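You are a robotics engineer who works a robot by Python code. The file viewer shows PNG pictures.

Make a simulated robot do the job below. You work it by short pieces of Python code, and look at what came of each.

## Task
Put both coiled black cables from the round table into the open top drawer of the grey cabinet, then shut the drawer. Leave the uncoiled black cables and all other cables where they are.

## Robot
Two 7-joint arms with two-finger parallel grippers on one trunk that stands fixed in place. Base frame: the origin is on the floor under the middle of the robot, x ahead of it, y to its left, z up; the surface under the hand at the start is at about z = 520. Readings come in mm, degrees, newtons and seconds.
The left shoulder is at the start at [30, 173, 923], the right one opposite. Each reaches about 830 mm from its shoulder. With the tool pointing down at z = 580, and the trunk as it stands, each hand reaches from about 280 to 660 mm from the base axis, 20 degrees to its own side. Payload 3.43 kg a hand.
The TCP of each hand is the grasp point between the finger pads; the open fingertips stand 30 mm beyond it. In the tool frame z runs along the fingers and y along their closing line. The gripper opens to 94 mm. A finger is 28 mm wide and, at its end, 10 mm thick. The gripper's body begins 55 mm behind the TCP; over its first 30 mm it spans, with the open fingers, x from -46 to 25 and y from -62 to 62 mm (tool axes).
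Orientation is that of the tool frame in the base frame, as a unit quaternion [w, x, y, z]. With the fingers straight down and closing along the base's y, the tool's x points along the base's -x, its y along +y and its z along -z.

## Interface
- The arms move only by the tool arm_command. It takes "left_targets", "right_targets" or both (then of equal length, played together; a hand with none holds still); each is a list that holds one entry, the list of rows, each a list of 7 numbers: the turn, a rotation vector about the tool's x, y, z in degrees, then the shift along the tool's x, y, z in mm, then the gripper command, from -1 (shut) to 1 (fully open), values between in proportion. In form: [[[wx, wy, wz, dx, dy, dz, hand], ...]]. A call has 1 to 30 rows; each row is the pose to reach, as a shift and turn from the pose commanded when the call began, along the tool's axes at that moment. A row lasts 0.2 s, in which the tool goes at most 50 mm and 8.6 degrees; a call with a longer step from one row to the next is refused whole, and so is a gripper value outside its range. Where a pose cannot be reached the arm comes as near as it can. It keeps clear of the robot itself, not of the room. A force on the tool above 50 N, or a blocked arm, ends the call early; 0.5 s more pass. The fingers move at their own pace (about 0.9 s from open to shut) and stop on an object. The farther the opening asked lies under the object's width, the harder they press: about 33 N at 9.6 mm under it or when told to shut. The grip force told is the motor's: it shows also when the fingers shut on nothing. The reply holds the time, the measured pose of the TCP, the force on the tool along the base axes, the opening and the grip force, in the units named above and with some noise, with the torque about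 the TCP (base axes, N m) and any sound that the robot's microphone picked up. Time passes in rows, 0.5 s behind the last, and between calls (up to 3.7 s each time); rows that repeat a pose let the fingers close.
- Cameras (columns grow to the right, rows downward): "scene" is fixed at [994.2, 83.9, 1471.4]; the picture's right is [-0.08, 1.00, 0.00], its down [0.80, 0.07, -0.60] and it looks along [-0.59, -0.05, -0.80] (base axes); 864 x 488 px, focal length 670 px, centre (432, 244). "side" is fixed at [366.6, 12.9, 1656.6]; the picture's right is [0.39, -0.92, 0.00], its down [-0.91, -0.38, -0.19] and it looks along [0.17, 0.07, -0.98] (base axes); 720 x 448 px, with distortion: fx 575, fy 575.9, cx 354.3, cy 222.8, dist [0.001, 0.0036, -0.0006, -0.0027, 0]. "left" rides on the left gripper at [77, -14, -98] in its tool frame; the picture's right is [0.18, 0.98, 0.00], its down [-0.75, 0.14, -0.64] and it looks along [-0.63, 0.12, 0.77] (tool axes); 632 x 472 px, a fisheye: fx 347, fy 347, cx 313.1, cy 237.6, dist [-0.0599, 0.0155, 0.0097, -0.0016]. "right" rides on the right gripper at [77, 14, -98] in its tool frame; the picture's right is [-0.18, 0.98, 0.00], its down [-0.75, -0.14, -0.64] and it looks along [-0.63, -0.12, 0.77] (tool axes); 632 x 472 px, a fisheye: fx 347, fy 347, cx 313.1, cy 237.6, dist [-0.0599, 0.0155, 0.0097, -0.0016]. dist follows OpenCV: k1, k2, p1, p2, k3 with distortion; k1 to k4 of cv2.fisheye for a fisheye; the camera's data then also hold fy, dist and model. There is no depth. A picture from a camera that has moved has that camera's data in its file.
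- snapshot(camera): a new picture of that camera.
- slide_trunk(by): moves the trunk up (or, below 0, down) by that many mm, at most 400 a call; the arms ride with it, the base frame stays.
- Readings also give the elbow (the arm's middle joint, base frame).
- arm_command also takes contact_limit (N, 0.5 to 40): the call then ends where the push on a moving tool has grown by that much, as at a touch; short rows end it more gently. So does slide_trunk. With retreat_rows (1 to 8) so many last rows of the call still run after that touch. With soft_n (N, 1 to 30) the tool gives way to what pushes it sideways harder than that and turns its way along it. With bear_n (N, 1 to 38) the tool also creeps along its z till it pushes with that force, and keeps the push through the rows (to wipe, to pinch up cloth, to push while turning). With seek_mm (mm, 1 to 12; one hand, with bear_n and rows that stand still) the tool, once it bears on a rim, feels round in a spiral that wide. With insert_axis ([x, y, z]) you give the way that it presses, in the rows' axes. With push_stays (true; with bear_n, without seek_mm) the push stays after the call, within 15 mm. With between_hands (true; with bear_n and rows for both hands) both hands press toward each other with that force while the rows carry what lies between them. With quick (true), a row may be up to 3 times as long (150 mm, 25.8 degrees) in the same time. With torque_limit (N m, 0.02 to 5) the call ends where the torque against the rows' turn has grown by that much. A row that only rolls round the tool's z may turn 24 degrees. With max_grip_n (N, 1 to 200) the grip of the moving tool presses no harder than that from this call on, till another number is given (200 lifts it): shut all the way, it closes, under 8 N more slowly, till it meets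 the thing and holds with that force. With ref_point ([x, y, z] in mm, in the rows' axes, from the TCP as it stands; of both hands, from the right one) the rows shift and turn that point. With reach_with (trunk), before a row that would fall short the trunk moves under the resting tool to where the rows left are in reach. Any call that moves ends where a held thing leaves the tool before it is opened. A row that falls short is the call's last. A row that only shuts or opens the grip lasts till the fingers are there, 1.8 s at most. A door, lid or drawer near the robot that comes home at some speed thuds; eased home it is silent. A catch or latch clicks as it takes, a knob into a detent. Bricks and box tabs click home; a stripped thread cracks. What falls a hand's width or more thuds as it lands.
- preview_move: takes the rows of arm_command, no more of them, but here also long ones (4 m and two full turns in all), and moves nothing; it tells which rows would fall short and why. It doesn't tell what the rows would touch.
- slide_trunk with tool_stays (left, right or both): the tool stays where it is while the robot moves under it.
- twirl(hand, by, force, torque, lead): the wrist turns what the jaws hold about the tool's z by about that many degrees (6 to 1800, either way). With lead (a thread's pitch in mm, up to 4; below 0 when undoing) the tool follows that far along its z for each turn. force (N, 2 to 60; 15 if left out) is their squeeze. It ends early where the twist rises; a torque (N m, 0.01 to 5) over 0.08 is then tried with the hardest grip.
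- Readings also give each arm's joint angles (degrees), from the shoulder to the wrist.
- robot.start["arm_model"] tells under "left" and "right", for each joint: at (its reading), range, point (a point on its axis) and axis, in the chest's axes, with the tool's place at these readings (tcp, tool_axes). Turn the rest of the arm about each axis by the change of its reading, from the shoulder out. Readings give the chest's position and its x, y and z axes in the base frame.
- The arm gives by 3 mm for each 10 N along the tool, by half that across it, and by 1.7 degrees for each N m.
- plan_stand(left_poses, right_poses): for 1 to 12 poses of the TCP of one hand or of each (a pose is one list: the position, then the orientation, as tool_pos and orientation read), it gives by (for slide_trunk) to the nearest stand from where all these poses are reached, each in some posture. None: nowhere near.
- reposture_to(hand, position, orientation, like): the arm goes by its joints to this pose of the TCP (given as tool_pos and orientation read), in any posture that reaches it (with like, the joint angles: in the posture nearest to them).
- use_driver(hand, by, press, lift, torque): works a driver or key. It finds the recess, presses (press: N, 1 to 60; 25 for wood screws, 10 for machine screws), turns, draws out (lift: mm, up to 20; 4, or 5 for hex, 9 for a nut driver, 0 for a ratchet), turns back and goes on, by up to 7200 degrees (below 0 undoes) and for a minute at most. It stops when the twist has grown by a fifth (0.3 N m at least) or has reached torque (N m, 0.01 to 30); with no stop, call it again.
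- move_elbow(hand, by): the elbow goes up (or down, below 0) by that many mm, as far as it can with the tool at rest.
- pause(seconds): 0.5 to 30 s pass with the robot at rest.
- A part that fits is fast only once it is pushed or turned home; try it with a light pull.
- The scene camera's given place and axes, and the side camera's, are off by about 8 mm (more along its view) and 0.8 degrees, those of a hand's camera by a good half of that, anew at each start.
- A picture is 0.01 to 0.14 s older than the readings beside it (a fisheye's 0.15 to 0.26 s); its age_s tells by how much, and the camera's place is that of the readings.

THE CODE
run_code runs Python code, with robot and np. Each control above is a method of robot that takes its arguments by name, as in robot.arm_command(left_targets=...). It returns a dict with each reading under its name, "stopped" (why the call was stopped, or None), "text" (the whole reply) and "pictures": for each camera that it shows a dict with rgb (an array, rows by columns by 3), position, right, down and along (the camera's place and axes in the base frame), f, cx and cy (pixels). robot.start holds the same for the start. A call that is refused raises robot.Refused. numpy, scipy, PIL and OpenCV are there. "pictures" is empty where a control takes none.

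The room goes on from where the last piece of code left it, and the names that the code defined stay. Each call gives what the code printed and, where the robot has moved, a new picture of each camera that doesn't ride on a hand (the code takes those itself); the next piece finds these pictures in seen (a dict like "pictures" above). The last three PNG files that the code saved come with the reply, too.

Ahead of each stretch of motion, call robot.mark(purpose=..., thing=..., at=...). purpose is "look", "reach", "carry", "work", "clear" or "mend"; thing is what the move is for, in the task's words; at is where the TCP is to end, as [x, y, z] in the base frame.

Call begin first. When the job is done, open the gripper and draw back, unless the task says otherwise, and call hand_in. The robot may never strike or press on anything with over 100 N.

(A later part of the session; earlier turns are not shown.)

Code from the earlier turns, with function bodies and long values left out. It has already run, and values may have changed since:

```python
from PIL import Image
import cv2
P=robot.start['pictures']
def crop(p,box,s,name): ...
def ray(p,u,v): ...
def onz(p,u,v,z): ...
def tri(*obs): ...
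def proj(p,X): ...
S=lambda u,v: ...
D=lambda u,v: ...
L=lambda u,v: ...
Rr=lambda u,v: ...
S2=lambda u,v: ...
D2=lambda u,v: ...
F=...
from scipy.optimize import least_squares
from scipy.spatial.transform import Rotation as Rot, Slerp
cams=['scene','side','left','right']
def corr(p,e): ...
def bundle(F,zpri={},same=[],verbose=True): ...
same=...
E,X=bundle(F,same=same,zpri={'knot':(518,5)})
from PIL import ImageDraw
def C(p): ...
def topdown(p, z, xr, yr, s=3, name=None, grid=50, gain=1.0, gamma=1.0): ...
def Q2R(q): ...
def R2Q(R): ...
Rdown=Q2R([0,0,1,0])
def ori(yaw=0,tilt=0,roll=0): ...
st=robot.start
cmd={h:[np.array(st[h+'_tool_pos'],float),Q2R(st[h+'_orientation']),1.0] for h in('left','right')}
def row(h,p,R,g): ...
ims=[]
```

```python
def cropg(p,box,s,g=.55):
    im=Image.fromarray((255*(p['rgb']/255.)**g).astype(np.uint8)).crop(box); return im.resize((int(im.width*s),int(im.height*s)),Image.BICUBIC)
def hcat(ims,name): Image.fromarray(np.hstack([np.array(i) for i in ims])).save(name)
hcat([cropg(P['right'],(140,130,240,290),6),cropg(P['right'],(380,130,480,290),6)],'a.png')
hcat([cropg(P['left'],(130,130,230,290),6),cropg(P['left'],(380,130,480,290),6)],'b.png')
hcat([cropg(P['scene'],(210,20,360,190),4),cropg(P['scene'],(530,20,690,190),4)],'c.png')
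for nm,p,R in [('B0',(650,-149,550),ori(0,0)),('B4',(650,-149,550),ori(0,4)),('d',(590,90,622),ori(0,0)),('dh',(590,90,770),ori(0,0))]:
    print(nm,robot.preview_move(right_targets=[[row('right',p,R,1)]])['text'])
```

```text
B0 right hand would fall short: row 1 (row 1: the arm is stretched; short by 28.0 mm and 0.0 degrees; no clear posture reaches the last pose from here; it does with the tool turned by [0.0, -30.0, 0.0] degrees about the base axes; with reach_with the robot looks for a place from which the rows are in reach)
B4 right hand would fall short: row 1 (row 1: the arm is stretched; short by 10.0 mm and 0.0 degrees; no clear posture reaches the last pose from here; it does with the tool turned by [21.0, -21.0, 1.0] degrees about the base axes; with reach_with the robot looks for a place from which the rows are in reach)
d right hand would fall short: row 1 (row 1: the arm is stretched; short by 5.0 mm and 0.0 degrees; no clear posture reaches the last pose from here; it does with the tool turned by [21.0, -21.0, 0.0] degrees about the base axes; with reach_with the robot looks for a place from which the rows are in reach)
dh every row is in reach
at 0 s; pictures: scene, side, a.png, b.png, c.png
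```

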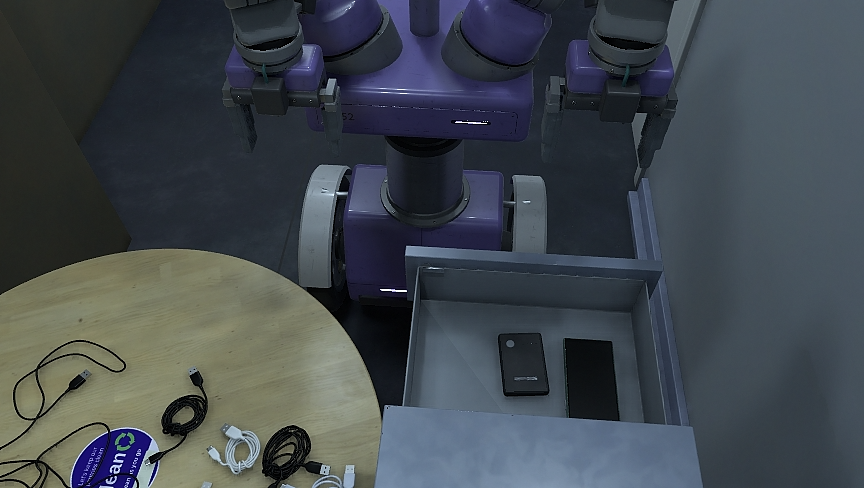

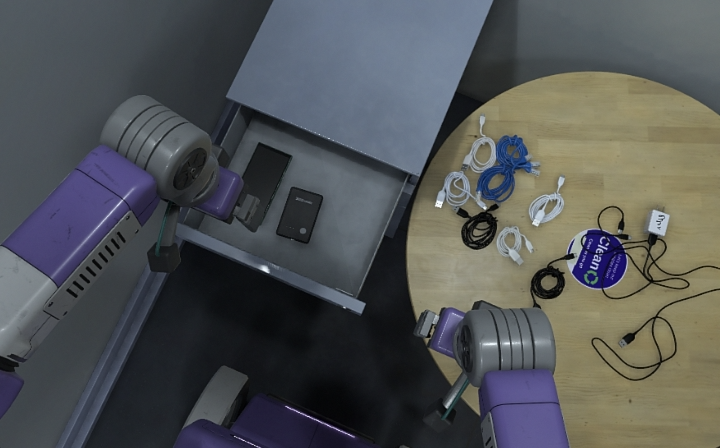

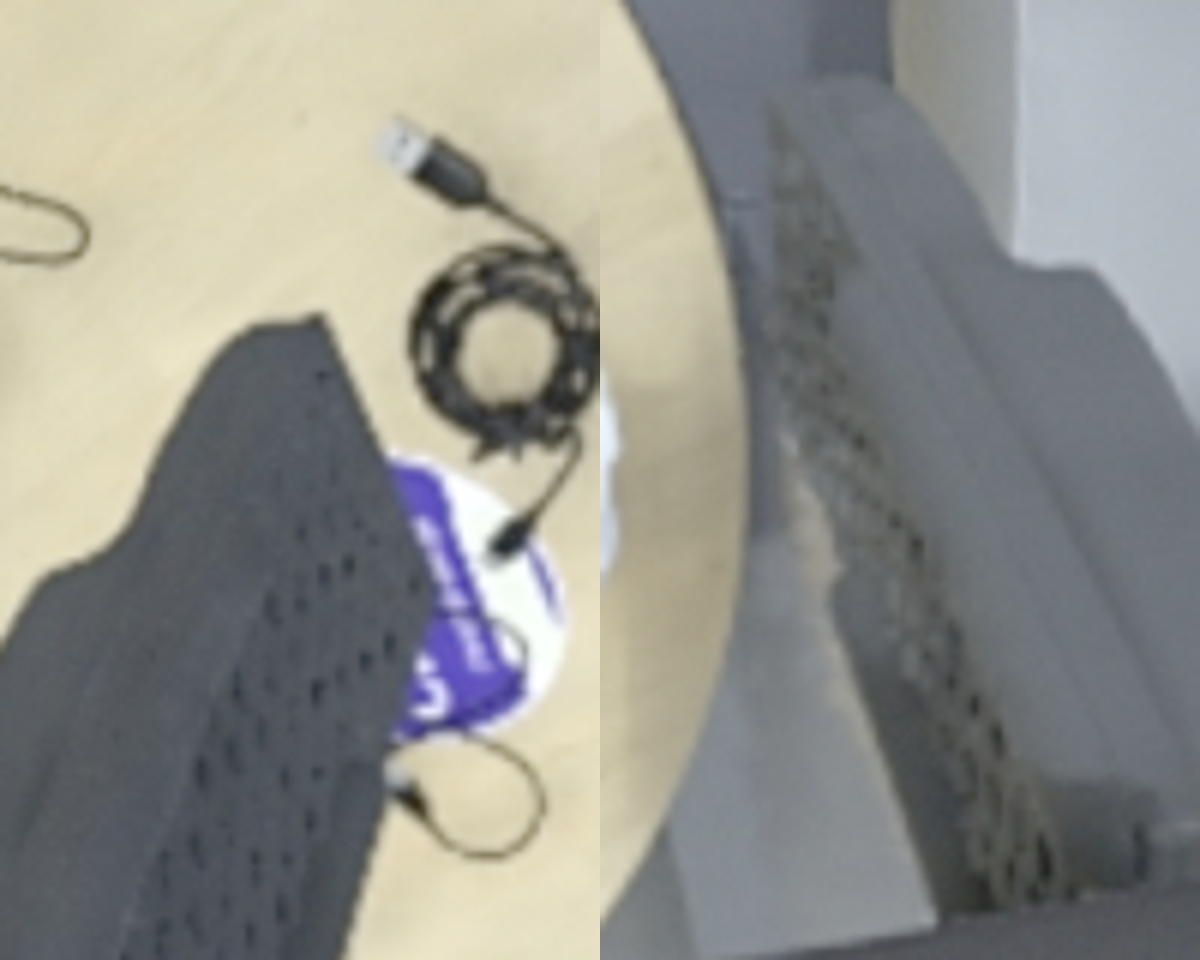

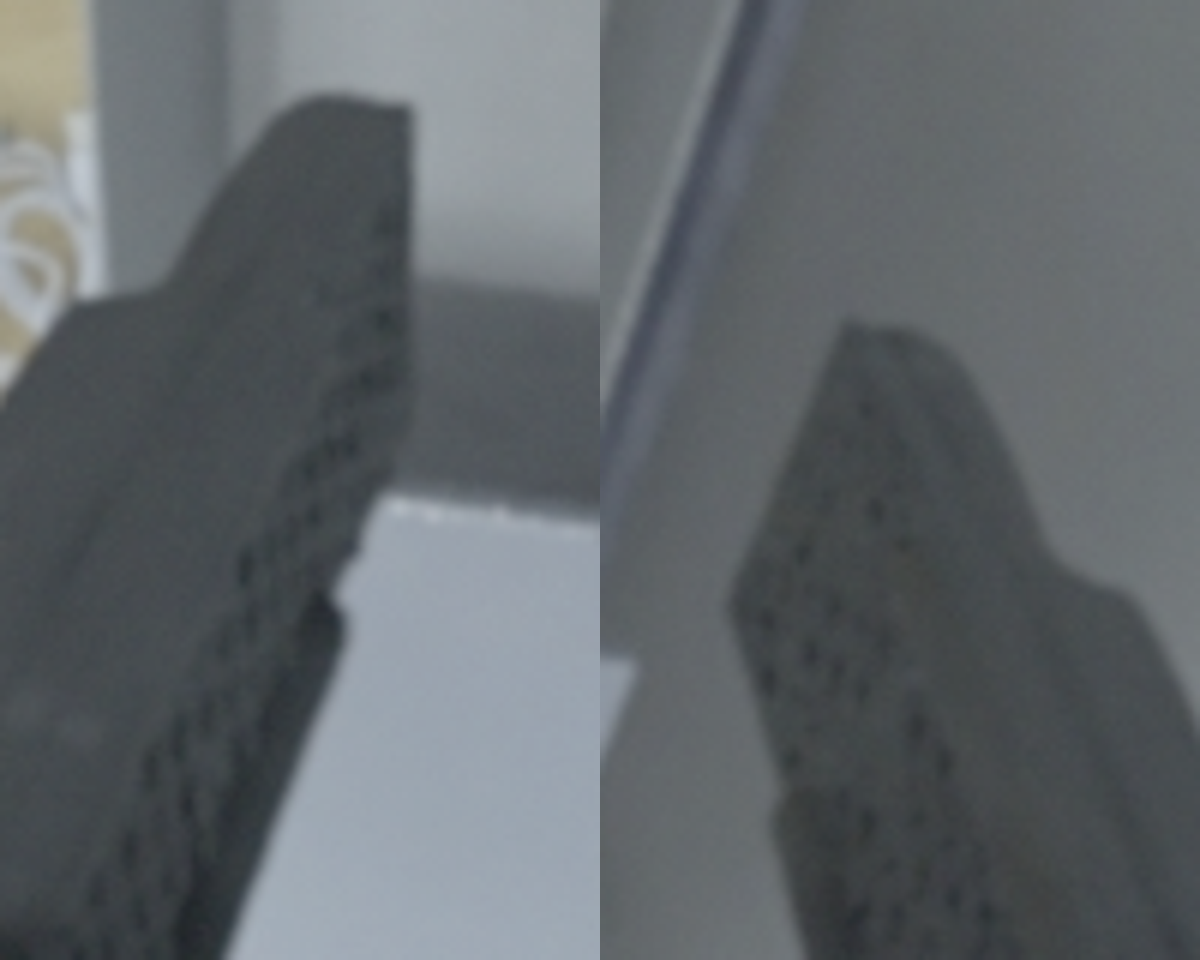

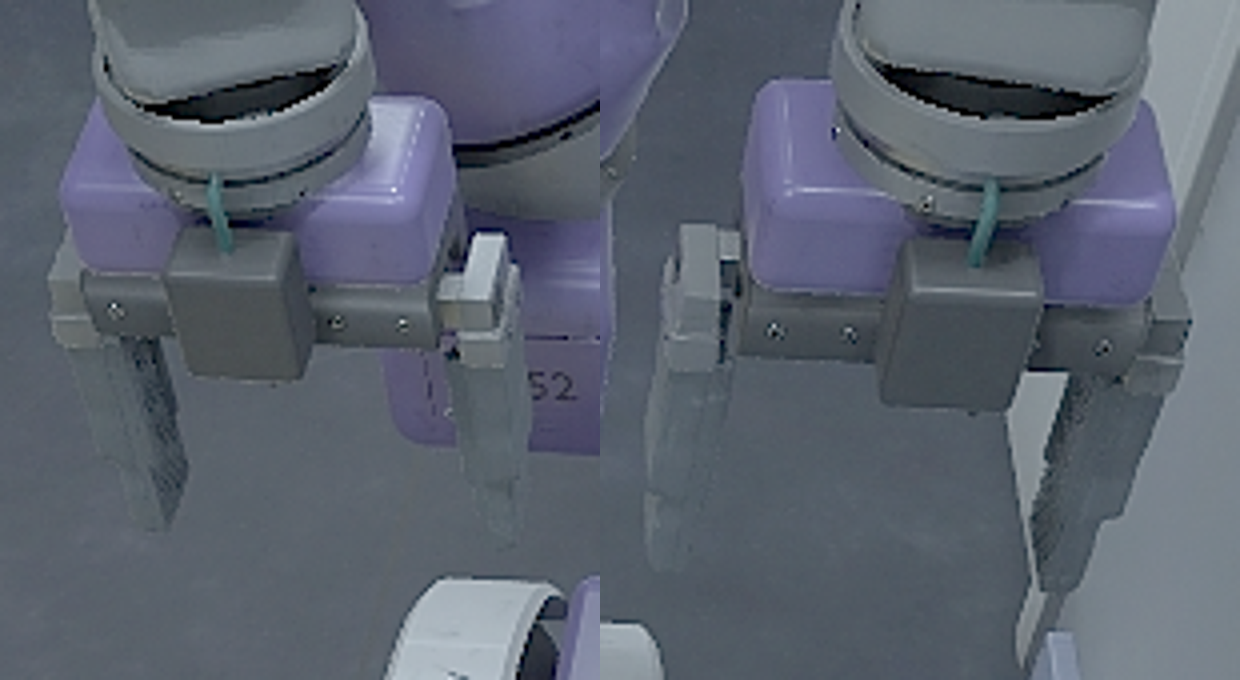

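```python
def W_(h,v): return Q2R(st[h+'_orientation']).apply(v)+np.array(st[h+'_tool_pos'])
FIX=[]
for cam,h,v,u_,v_ in [('right','right',(14,-47,30),140+323/6,130+312/6),('right','right',(-14,-47,30),140+438/6,130+592/6),('right','right',(14,47,30),380+168/6,130+90/6),('right','right',(-14,47,30),380+180/6,130+410/6),
 ('left','left',(14,-47,30),130+413/6,130+104/6),('left','left',(-14,-47,30),130+412/6,130+420/6),('left','left',(14,47,30),380+245/6,130+318/6),('left','left',(-14,47,30),380+127/6,130+600/6),
 ('scene','right',(14,-47,30),210+189/4,20+468/4),('scene','right',(-14,-47,30),210+167/4,20+531/4),('scene','left',(14,47,30),530+430/4,20+527/4),('scene','left',(-14,47,30),530+446/4,20+592/4)]:
    FIX.append((P[cam],u_-.5,v_-.5,W_(h,v)))
    print(cam,v,np.round([u_-.5,v_-.5],1),proj(P[cam],W_(h,v)).round(1),proj(C(P[cam]),W_(h,v)).round(1))
def bundle(F,zpri={},same=[],verbose=True):
    keys=list(F); X0=np.array([tri(*F[k])[0] for k in keys])
    def ob(p,u,v):
        o,d=ray(p,u,v); M=np.stack([p['right'],p['down'],p['along']],1)
        return (cams.index(p['name']),o,M,np.linalg.solve(M,d),p['f'])
    obs=[(i,None,.7)+ob(*o) for i,k in enumerate(keys) for o in F[k]]+[(None,w,1.5)+ob(p,u,v) for p,u,v,w in FIX]
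    def res(x):
        E=x[:24].reshape(4,6); X=x[24:].reshape(-1,3); r=[]
        Rm=[Rot.from_rotvec(np.radians(e[3:])).as_matrix() for e in E]
        for i,w,sg,c,o,M,dc,f in obs:
            v=(X[i] if w is None else w)-o-M@E[c,:3]; v/=np.linalg.norm(v)
            r+=list((v-M@Rm[c]@dc)*f/sg)
        for c in range(4):
            s=1 if c<2 else .55
            r+=list(E[c,:3]/(np.array([5,5,8])*s))+list(E[c,3:]/(0.5*s))
        for k,(z,s) in zpri.items(): r.append((X[keys.index(k),2]-z)/s)
        for grp,s in same:
            zz=np.array([X[keys.index(k),2] for k in grp]); r+=list((zz-zz.mean())/s)
        return np.array(r)
    s=least_squares(res,np.r_[np.zeros(24),X0.ravel()],loss='soft_l1',f_scale=2,x_scale='jac')
    E=s.x[:24].reshape(4,6); X=dict(zip(keys,s.x[24:].reshape(-1,3)))
    if verbose:
        print(E.round(2),s.cost)
        for k in keys: print(k,X[k].round(1),tri(*[(corr(p,E[cams.index(p['name'])]),u,v) for p,u,v in F[k]])[1])
    return dict(zip(cams,E)),X
E,X=bundle(F,same=same,zpri={'knot':(518,5)})
for p,u,v,w in FIX: print(p['name'],(proj(C(p),w)-[u,v]).round(1))
```

```text
right (14, -47, 30) [193.3 181.5] [[196.7 174.1]] [[198.8 174.5]]
right (-14, -47, 30) [212.5 228.2] [[217.2 223.4]] [[218.9 222.8]]
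right (14, 47, 30) [407.5 144.5] [[413.5 136.8]] [[411.4 137.6]]
right (-14, 47, 30) [409.5 197.8] [[415.6 193. ]] [[413.6 192.4]]
left (14, -47, 30) [198.3 146.8] [[206.3 142.8]] [[205.7 141.3]]
left (-14, -47, 30) [198.2 199.5] [[205.  198.2]] [[204.5 196.8]]
left (14, 47, 30) [420.3 182.5] [[423.7 178.8]] [[423.2 177.2]]
left (-14, 47, 30) [400.7 229.5] [[403.5 227.9]] [[403.  226.5]]
scene (14, -47, 30) [256.8 136.5] [[267.8 121.7]] [[259.9 133.9]]
scene (-14, -47, 30) [251.2 152.2] [[262.6 137.6]] [[254.6 149.9]]
scene (14, 47, 30) [637.  151.2] [[643.8 137.9]] [[638.1 147.1]]
scene (-14, 47, 30) [641.  167.5] [[646.5 155.9]] [[641.  165.2]]
[[ 4.53 -4.46 13.1   0.86  0.34  0.45]
 [ 2.75 -0.7   5.27 -0.18  0.2  -0.44]
 [ 2.67 -1.1   1.19  0.1  -0.09 -0.  ]
 [ 1.42 -2.62 -3.04 -0.1   0.32  0.19]] 29.5228212496085
front R outer [401.6   7.5 695.9] [0.7, 1.3, 0.2, 1.2]
front R inner [419.4   7.3 695.3] [0.7, 0.4, 1.2, 0.5]
front L outer [402.7 369.  695.8] [1.1, 1.1]
front L inner [419.2 370.1 695.7] [0.8, 0.8]
cab R [652.    6.2 707. ] [0.6, 0.6]
cab L [652.6 369.6 706.3] [1.1, 0.4, 0.7, 1.1]
button [500.5 164.7 607.8] [0.4, 0.8, 0.7, 0.4]
phone far R [625.7 244.4 597.3] [0.3, 0.1, 0.2]
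phone far L [625.2 313.9 597.7] [0.9, 1.7, 0.9]
phone near R [480.8 243.8 597.2] [0.7, 0.9, 0.9]
side wall R front [424.1  27.1 677. ] [0.8, 0.8]
A centre [ 606.9 -310.3  519. ] [0.6, 1.2, 0.4, 0.4]
A usb tip [ 530.7 -319.1  521. ] [0.5, 0.7, 0.3]
A micro tip [ 680.7 -342.5  516.9] [1.5, 1.0, 2.4]
B usb tip [672.3 -80.4 519.6] [0.5, 0.5]
B centre [ 651.  -146.7  518.4] [0.4, 0.4, 0.4, 0.4]
W usb tip [ 622.2 -246.   524.2] [0.2, 0.6, 0.4]
W2 usb tip [662.9 -52.7 519.6] [0.5, 0.6, 0.4]
knot [ 456.8 -529.6  517.1] [0.9, 0.9]
right [[ 0.3 -0.6]]
right [[1.7 0.6]]
right [[-1.  -0.9]]
right [[-0.5  0.6]]
left [[ 1.4 -1.3]]
left [[1.1 1.6]]
left [[-0.9 -1.3]]
left [[-1.4  1.3]]
scene [[ 0.  -1.5]]
scene [[ 0.1 -1.1]]
scene [[ 0.8 -2.4]]
scene [[-0.3 -0.3]]
at 0 s; pictures: none, as the robot has not moved
```

```python
from scipy.interpolate import BSpline
def gval(w): return float(np.clip(w/47-1,-1,1))
def path(h,pts,R1=None,g1=None,v=42,n=None,rspan=(0,1),gspan=(0,1)):
    p0,R0,g0=cmd[h]; R1=R0 if R1 is None else R1; g1=g0 if g1 is None else g1
    c=np.array([p0]+[np.array(p,float) for p in pts]); k=min(2,len(c)-1)
    kn=np.r_[[0]*k,np.linspace(0,1,len(c)-k+1),[1]*k]
    Q=BSpline(kn,c,k)(np.linspace(0,1,600)); s=np.r_[0,np.cumsum(np.linalg.norm(np.diff(Q,axis=0),axis=1))]
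    ang=np.degrees((R0.inv()*R1).magnitude())
    if n is None: n=int(max(2,np.ceil(s[-1]/v*1.3),np.ceil(ang/(rspan[1]-rspan[0])/7.5*1.3)))
    t=(np.arange(n)+.5)/n; w=np.minimum(1,np.minimum(t,1-t)/.22); f=np.cumsum(w)/w.sum()
    sl=Slerp([0,1],Rot.concatenate([R0,R1])); out=[]
    for a in f:
        p=np.array([np.interp(a*s[-1],s,Q[:,j]) for j in range(3)])
        out.append((p,sl(float(np.clip((a-rspan[0])/(rspan[1]-rspan[0]),0,1))),g1 if a>=gspan[0] else g0))
    return out
def show(r,hs=('right',)):
    print('t',r['time'],'stopped',r['stopped'],'chest',r.get('chest position'))
    for h in hs: print(h,{k[len(h)+1:]:v for k,v in r.items() if k.startswith(h+'_')})
    for l in r['text'].splitlines():
        if not l.startswith(('left_','right_','time','chest','trunk')): print('  >',l)
def preview(**ps): print(robot.preview_move(**{h+'_targets':[[row(h,*q) for q in p]] for h,p in ps.items()})['text'])
def go(right=None,left=None,**kw):
    global last
    ps={h:p for h,p in(('right',right),('left',left)) if p}
    r=robot.arm_command(**{h+'_targets':[[row(h,*q) for q in p]] for h,p in ps.items()},**kw); last=r
    for h,p in ps.items():
        cmd[h]=[np.array(p[-1][0],float),p[-1][1],p[-1][2]]
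        if r['stopped']: cmd[h][0]=np.array(r[h+'_tool_pos'],float); cmd[h][1]=Q2R(r[h+'_orientation'])
    show(r,ps); return r
def snap(c):
    p=robot.snapshot(camera=c)['pictures'][c]; p['name']=c; return p
RA=ori(-12,3)
pa=path('right',[(590,-300,740),(603,-307,615)],RA,gval(84))
preview(right=pa); print(len(pa))
robot.mark(purpose='reach',thing='first coiled black cable',at=[605,-308,551])
r=go(right=pa)
H1=snap('right'); crop(H1,(0,0,632,472),2,'a.png')
topdown(H1,524,(500,780),(-400,-30),3,'b.png',gamma=.7)
```

```text
every row is in reach
13
t 3.1 stopped None chest [-0.3, -0.1, 923.3]
right {'tool_pos': [604.5, -304.5, 614.4], 'orientation': [0.027, 0.105, 0.994, -0.005], 'contact_force': [0.6, -0.3, -0.6], 'ft_torque': [0.04, -0.01, -0.01], 'grip_width': 83.9, 'finger_force': 0.2, 'joint angles': [11.0, 70.4, -10.4, 52.6, -12.8, 49.9, 5.2], 'elbow': [336.8, -263.1, 970.8]}
  > right joints allow a turn about the tool's z of: [190.0, -190.0]
at 3 s; pictures: scene, side, a.png, b.png
```

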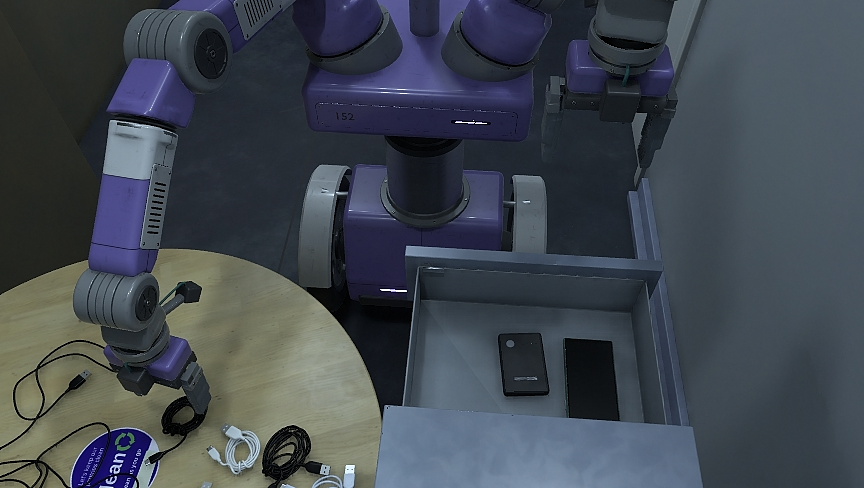

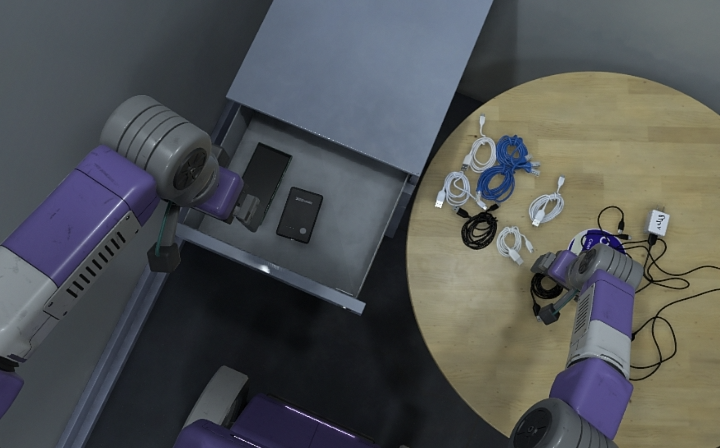

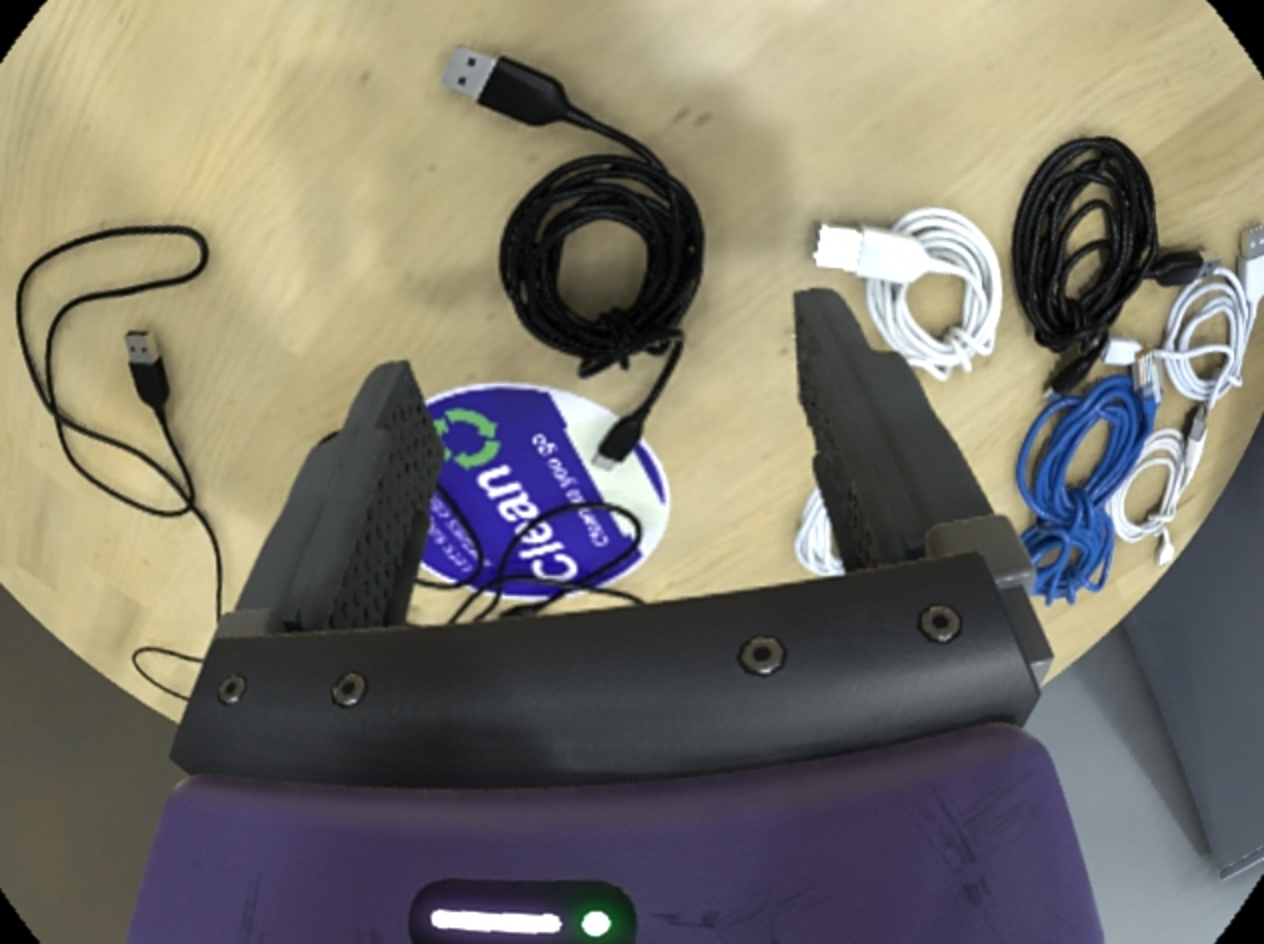

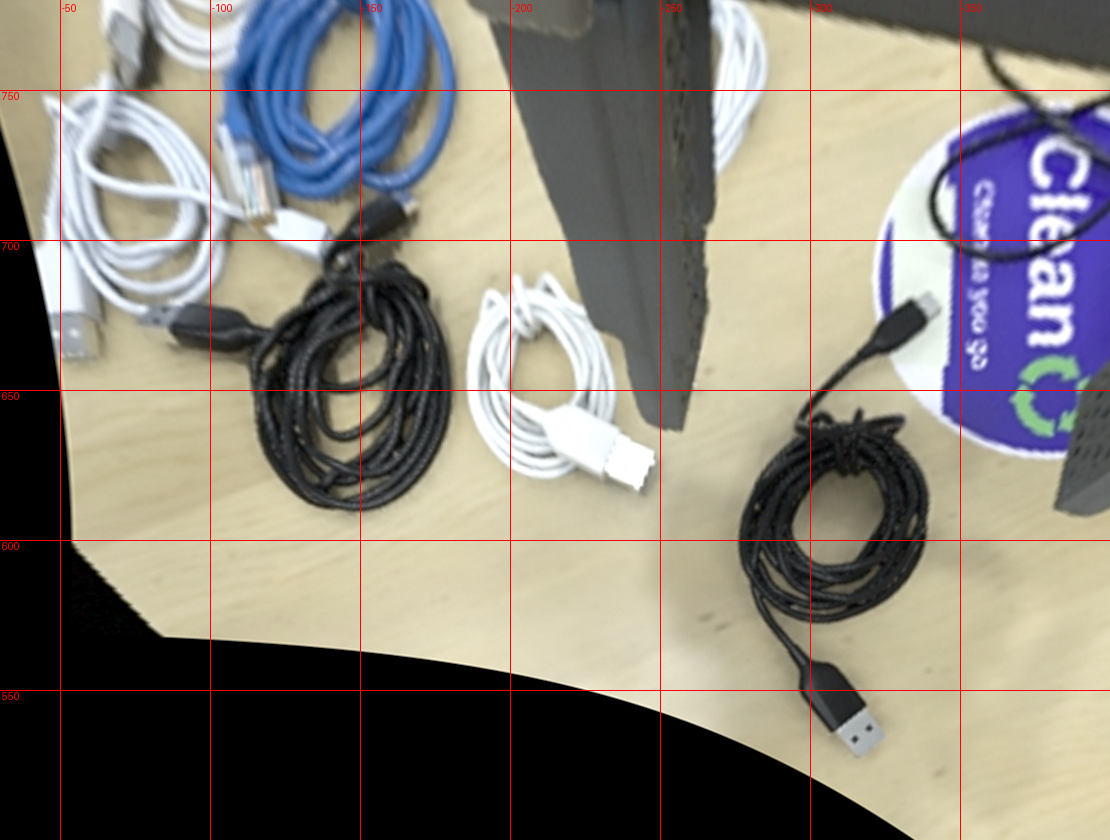

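```python
def raw(p,z,xr,yr,s=2):
    xs=np.arange(xr[1],xr[0],-1/s); ys=np.arange(yr[1],yr[0],-1/s)
    G=np.stack(np.meshgrid(xs,ys,indexing='ij'),-1).reshape(-1,2)
    uv=proj(C(p),np.c_[G,np.full(len(G),z)]).reshape(len(xs),len(ys),2).astype(np.float32)
    return cv2.remap(p['rgb'],uv[...,0],uv[...,1],cv2.INTER_CUBIC).mean(2).astype(np.float32)
for other in('scene','side','left'):
  for z in (512,516,520,524):
    a=raw(H1,z,(625,700),(-410,-320),4); b=raw(P[other],z,(633,692),(-402,-328),4)
    m=cv2.matchTemplate(a,b,cv2.TM_CCOEFF_NORMED); i=np.unravel_index(m.argmax(),m.shape)
    print(other,z,round(float(m.max()),2),(np.array(i)-32)/4)
Hh=lambda u,v:(H1,u/2-.5,v/2-.5)
F['knot1']=[Hh(703,119),S2(657,296)]
F['A usb tip'].append(Hh(449,62))
F['A micro tip'].append(Hh(599,468))
F['W usb tip'].append(Hh(815,243))
E,X=bundle(F,same=same+[(['knot','knot1'],.5)],zpri={'knot':(518,5)})
cropg(H1,(480,50,632,230),6).save('a.png')
```

```text
scene 512 0.79 [-6.75  0.25]
scene 516 0.83 [-2.5   0.25]
scene 520 0.82 [1.75 0.25]
scene 524 0.8 [6.  0.5]
side 512 0.89 [-4.5   1.25]
side 516 0.91 [-2.75  0.75]
side 520 0.93 [-0.75  0.25]
side 524 0.92 [ 1.25 -0.5 ]
left 512 0.8 [-3.   -4.75]
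left 516 0.8 [-2.5 -2. ]
left 520 0.83 [-1.75  0.5 ]
left 524 0.84 [-1.  3.]
[[ 4.69 -4.41 13.32  0.88  0.3   0.56]
 [ 1.77 -0.37  5.25 -0.17  0.3  -0.44]
 [ 3.05 -1.16  1.28  0.07 -0.24 -0.06]
 [ 1.81 -2.98 -3.12 -0.22  0.21  0.15]] 35.07334185912062
front R outer [401.7   6.9 696.4] [0.6, 1.3, 0.2, 1.2]
front R inner [419.6   6.7 695.7] [0.7, 0.3, 1.2, 0.5]
front L outer [403.2 368.1 696. ] [1.1, 1.1]
front L inner [419.6 369.3 695.9] [0.8, 0.8]
cab R [651.9   5.5 707.2] [0.6, 0.6]
cab L [652.8 368.7 706.3] [1.1, 0.3, 0.9, 1.3]
button [500.8 163.8 608.2] [0.3, 0.8, 0.6, 0.3]
phone far R [626.1 243.4 597.3] [0.2, 0.0, 0.2]
phone far L [625.6 312.9 597.7] [0.7, 1.6, 1.0]
phone near R [481.1 242.8 597.3] [0.9, 0.9, 1.0]
side wall R front [424.3  26.4 677.7] [0.9, 0.9]
A centre [ 606.8 -310.8  521. ] [0.6, 1.2, 0.5, 0.4]
A usb tip [ 530.7 -320.4  522.7] [0.5, 0.7, 0.1, 0.7]
A micro tip [ 681.  -342.7  522.2] [1.0, 0.8, 3.3, 2.0]
B usb tip [672.4 -81.2 521.7] [0.5, 0.5]
B centre [ 650.9 -147.6  520. ] [0.4, 0.4, 0.4, 0.3]
W usb tip [ 621.6 -246.7  525. ] [0.2, 0.3, 0.7, 0.7]
W2 usb tip [662.9 -53.7 520.9] [0.4, 0.5, 0.4]
knot [ 456.7 -529.6  519.2] [0.7, 0.7]
knot1 [ 575.6 -265.2  519.2] [0.6, 0.6]
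at 3 s; pictures: a.png
```

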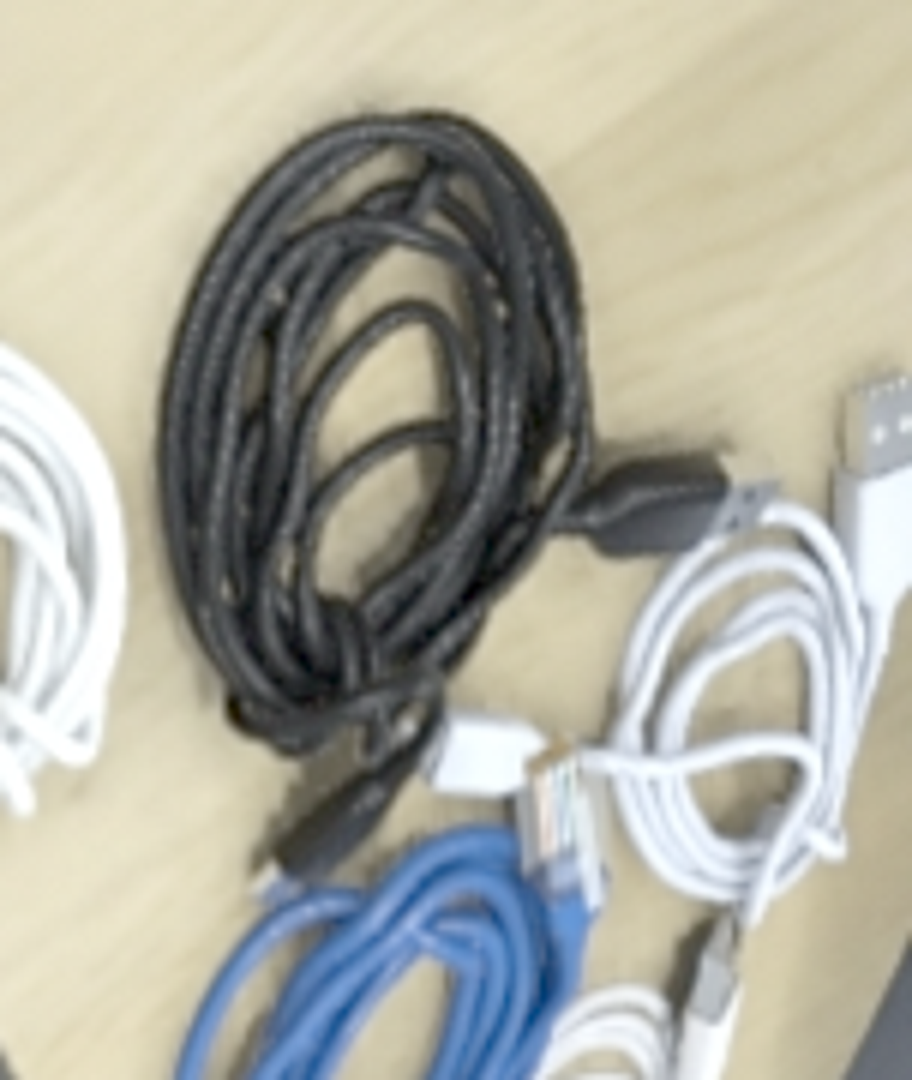

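```python
cmd['right'][0]=np.array([604.6,-304.8,614.6])
robot.mark(purpose='reach',thing='first coiled black cable',at=[604.5,-308,552.5])
r=go(right=path('right',[(604.5,-308,552.5)],n=5))
if not r['stopped'] and abs(r['right_contact_force'][2])<5:
    p,R,_=cmd['right']
    r=go(right=[(p,R,-1)],max_grip_n=12)
H2=snap('right'); crop(H2,(0,0,632,472),2,'a.png')
```

```text
t 4.6 stopped None chest [-0.3, -0.1, 923.3]
right {'tool_pos': [604.7, -308.1, 551.9], 'orientation': [0.027, 0.104, 0.994, -0.005], 'contact_force': [-0.4, -0.1, -0.6], 'ft_torque': [0.0, -0.01, 0.03], 'grip_width': 83.9, 'finger_force': 0.2, 'joint angles': [14.2, 80.1, -10.0, 43.1, -12.5, 49.0, 3.9], 'elbow': [342.4, -260.8, 913.0]}
  > right joints allow a turn about the tool's z of: [190.0, -190.0]
t 10.2 stopped None chest [-0.5, 0.0, 923.3]
right {'tool_pos': [604.3, -308.1, 553.5], 'orientation': [0.025, 0.104, 0.994, -0.003], 'contact_force': [-0.2, 0.4, 2.8], 'mean force': [0.01, -0.12, 0.61], 'ft_torque': [-0.06, 0.03, 0.01], 'grip_width': 18.7, 'finger_force': 4.5, 'joint angles': [14.2, 80.2, -9.9, 42.7, -12.4, 49.5, 3.7], 'elbow': [339.8, -263.6, 915.4]}
  > right joints allow a turn about the tool's z of: [190.0, -190.0]
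at 10 s; pictures: scene, side, a.png
```

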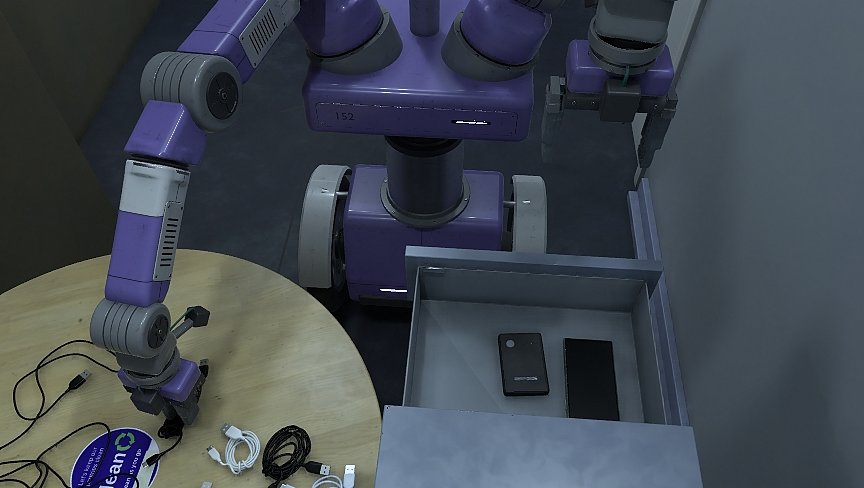

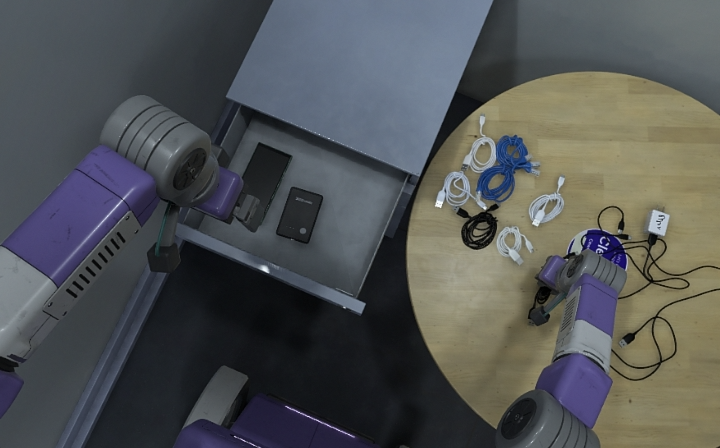

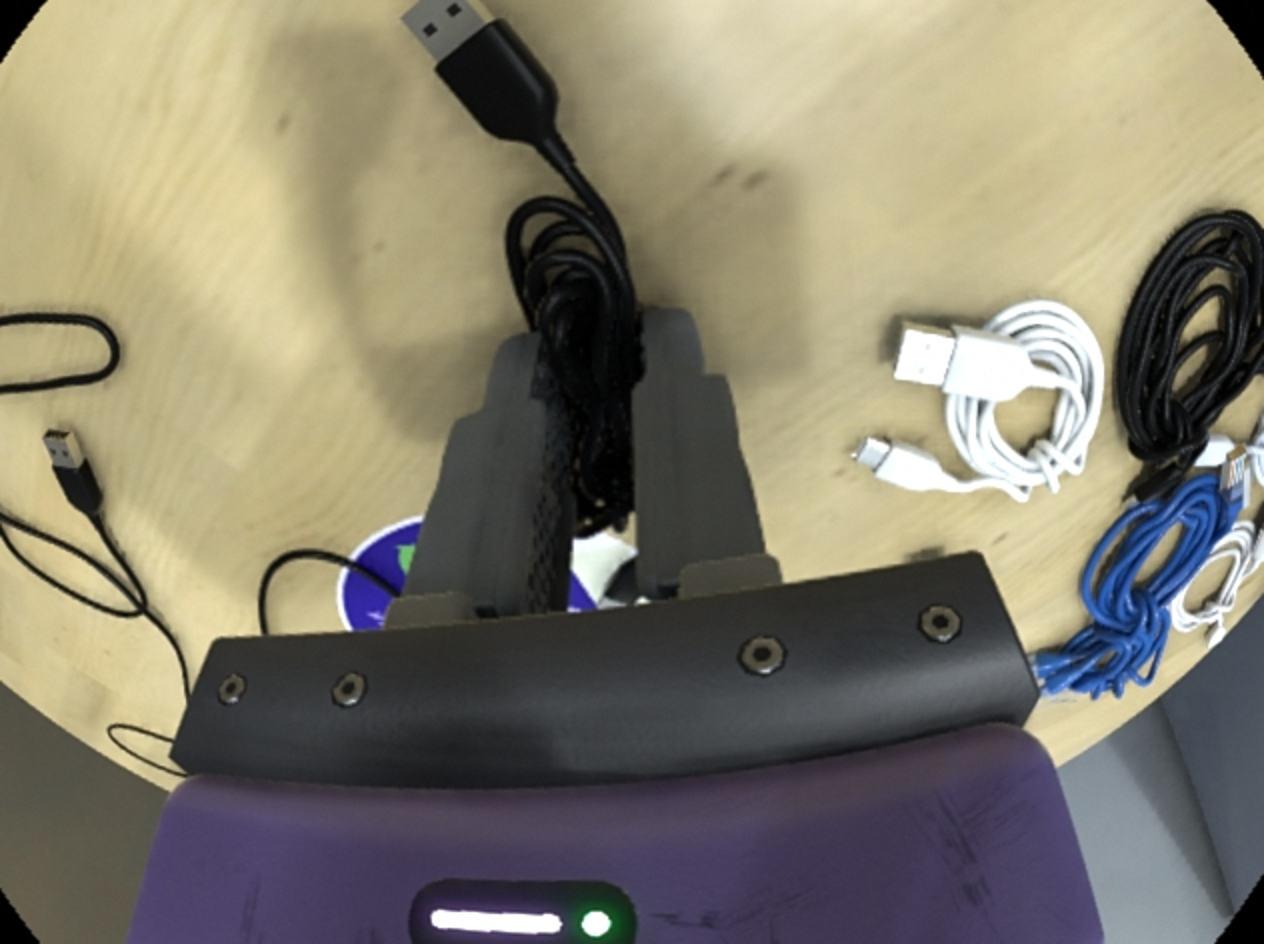

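```python
robot.mark(purpose='carry',thing='first coiled black cable',at=[525,88,625])
pa=path('right',[(604,-308,720),(555,-150,780)],ori(-5,3),v=38)
r=go(right=pa)
H3=snap('right'); crop(H3,(0,0,632,472),2,'a.png')
s=snap('scene'); cropg(s,(180,180,460,420),4).save('b.png')
l=snap('left'); cropg(l,(0,0,316,300),3).save('c.png')
```

```text
t 13.0 stopped None chest [-0.3, -0.1, 923.3]
right {'tool_pos': [554.4, -149.8, 781.5], 'orientation': [0.026, 0.044, 0.999, -0.002], 'contact_force': [0.1, 0.0, -0.4], 'ft_torque': [0.02, 0.0, 0.01], 'grip_width': 12.8, 'finger_force': 10.0, 'joint angles': [-12.2, 46.1, -11.6, 81.1, -15.4, 52.9, 18.0], 'elbow': [281.2, -198.4, 1124.5]}
  > right joints allow a turn about the tool's z of: [200.0, -210.0]
at 13 s; pictures: scene, side, a.png, b.png, c.png
```

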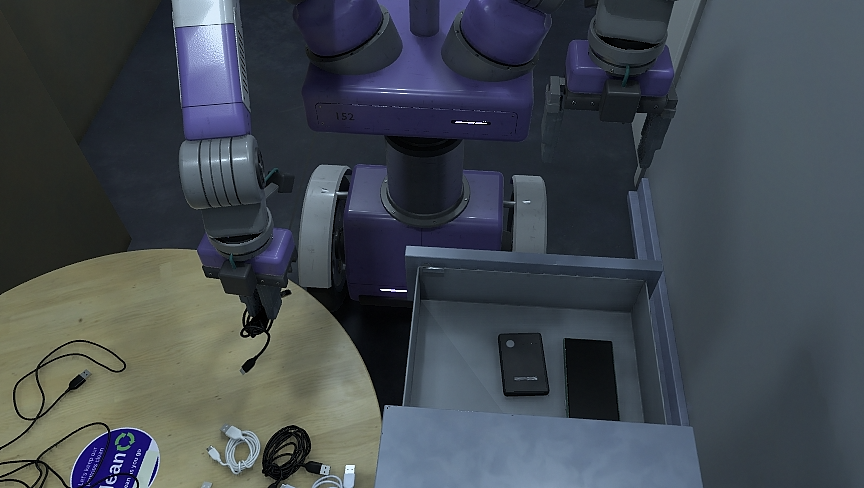

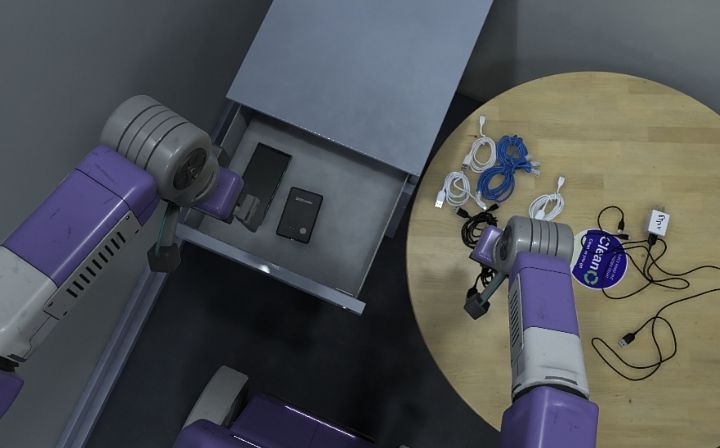

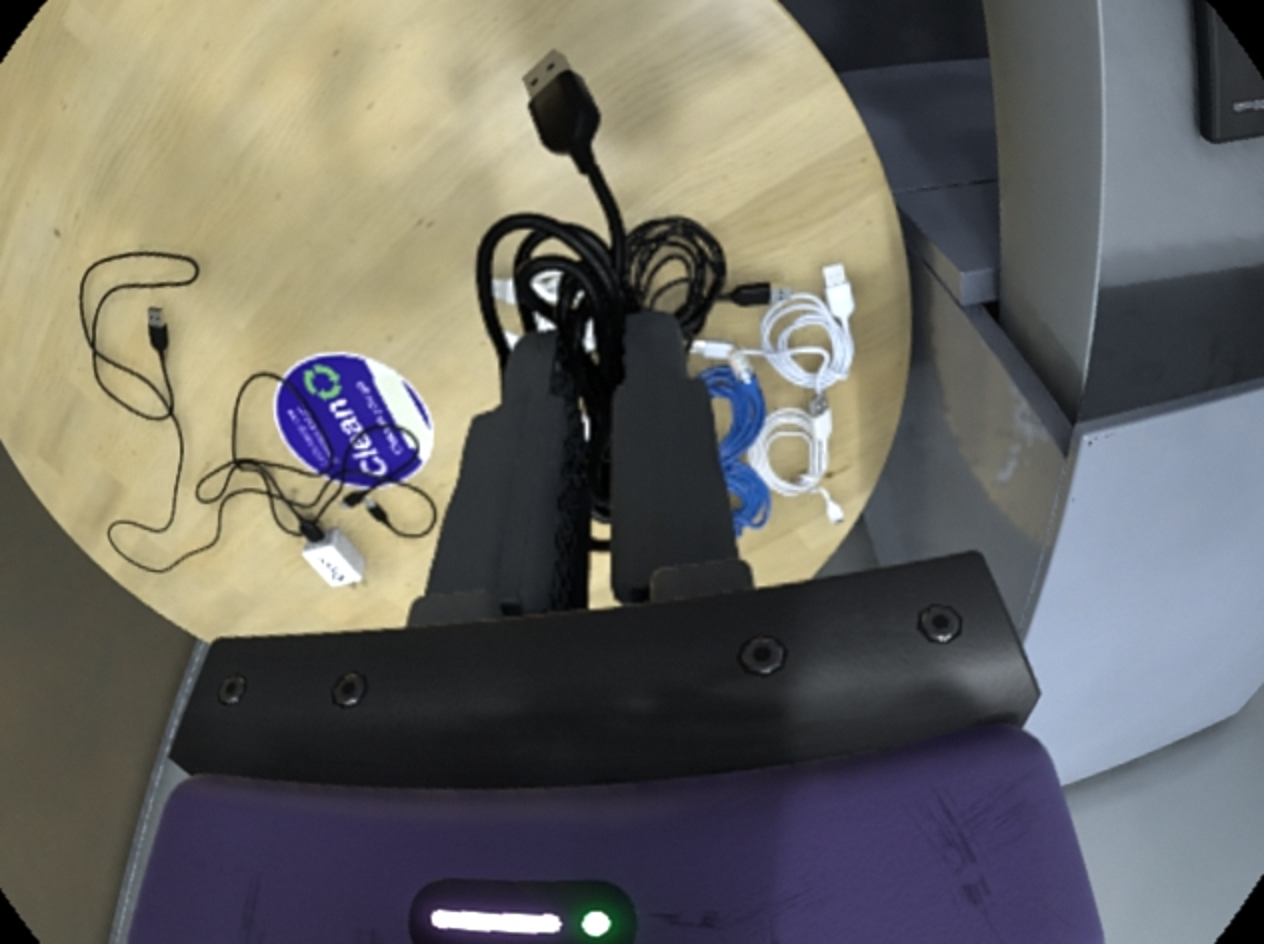

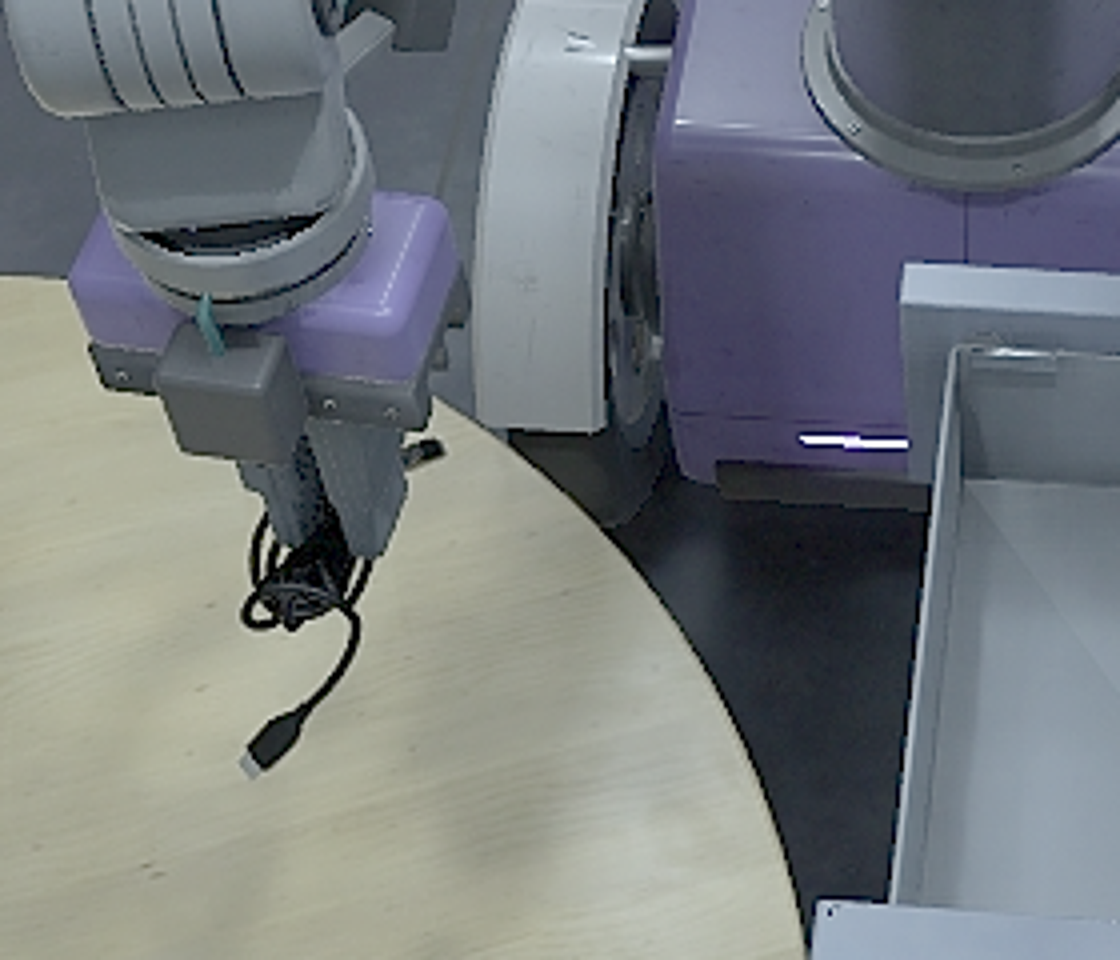

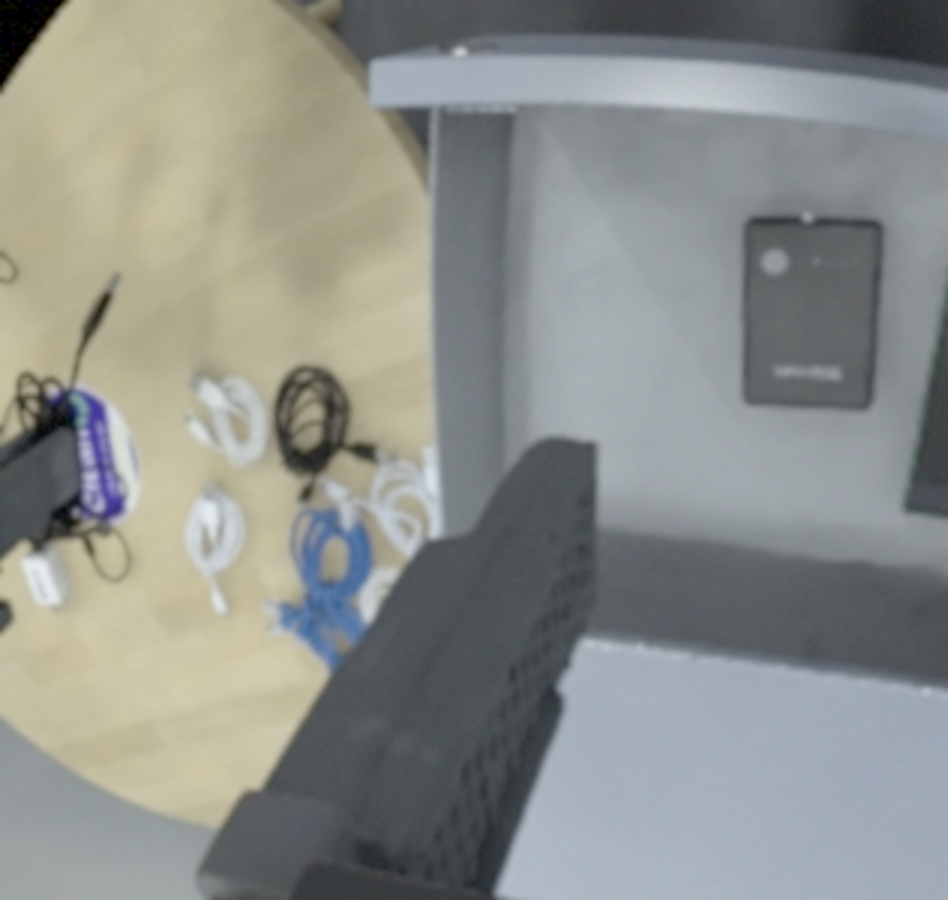

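```python
print('usb',tri((C(H3),540/2,63/2),(C(l),117/3,276/3),(C(s),180+442/4,180+446/4)))
print('micro',tri((C(s),180+246/4,180+771/4),(C(l),92/3,563/3)))
for z in(720,735,750): print(onz(C(s),180+246/4,180+771/4,z))
pa=path('right',[(522,88,790),(522,88,628)],ori(-3,3),v=36)
print(np.array([q[0] for q in pa]).round()); preview(right=pa)
```

```text
usb (array([ 490.5, -148.4,  691.7]), [5.3, 1.8, 4.4])
micro (array([ 631. , -169.9,  728.1]), [1.0, 1.0])
[ 627.89847552 -171.81327785  720.        ]
[ 635.05155752 -166.57797278  735.        ]
[ 642.20463952 -161.34266771  750.        ]
[[ 554. -144.  780.]
 [ 551. -124.  781.]
 [ 547.  -92.  780.]
 [ 542.  -58.  776.]
 [ 538.  -24.  769.]
 [ 533.    8.  758.]
 [ 529.   38.  740.]
 [ 526.   62.  716.]
 [ 523.   78.  686.]
 [ 522.   86.  654.]
 [ 522.   88.  635.]
 [ 522.   88.  628.]]
every row is in reach
at 13 s; pictures: scene, side
```

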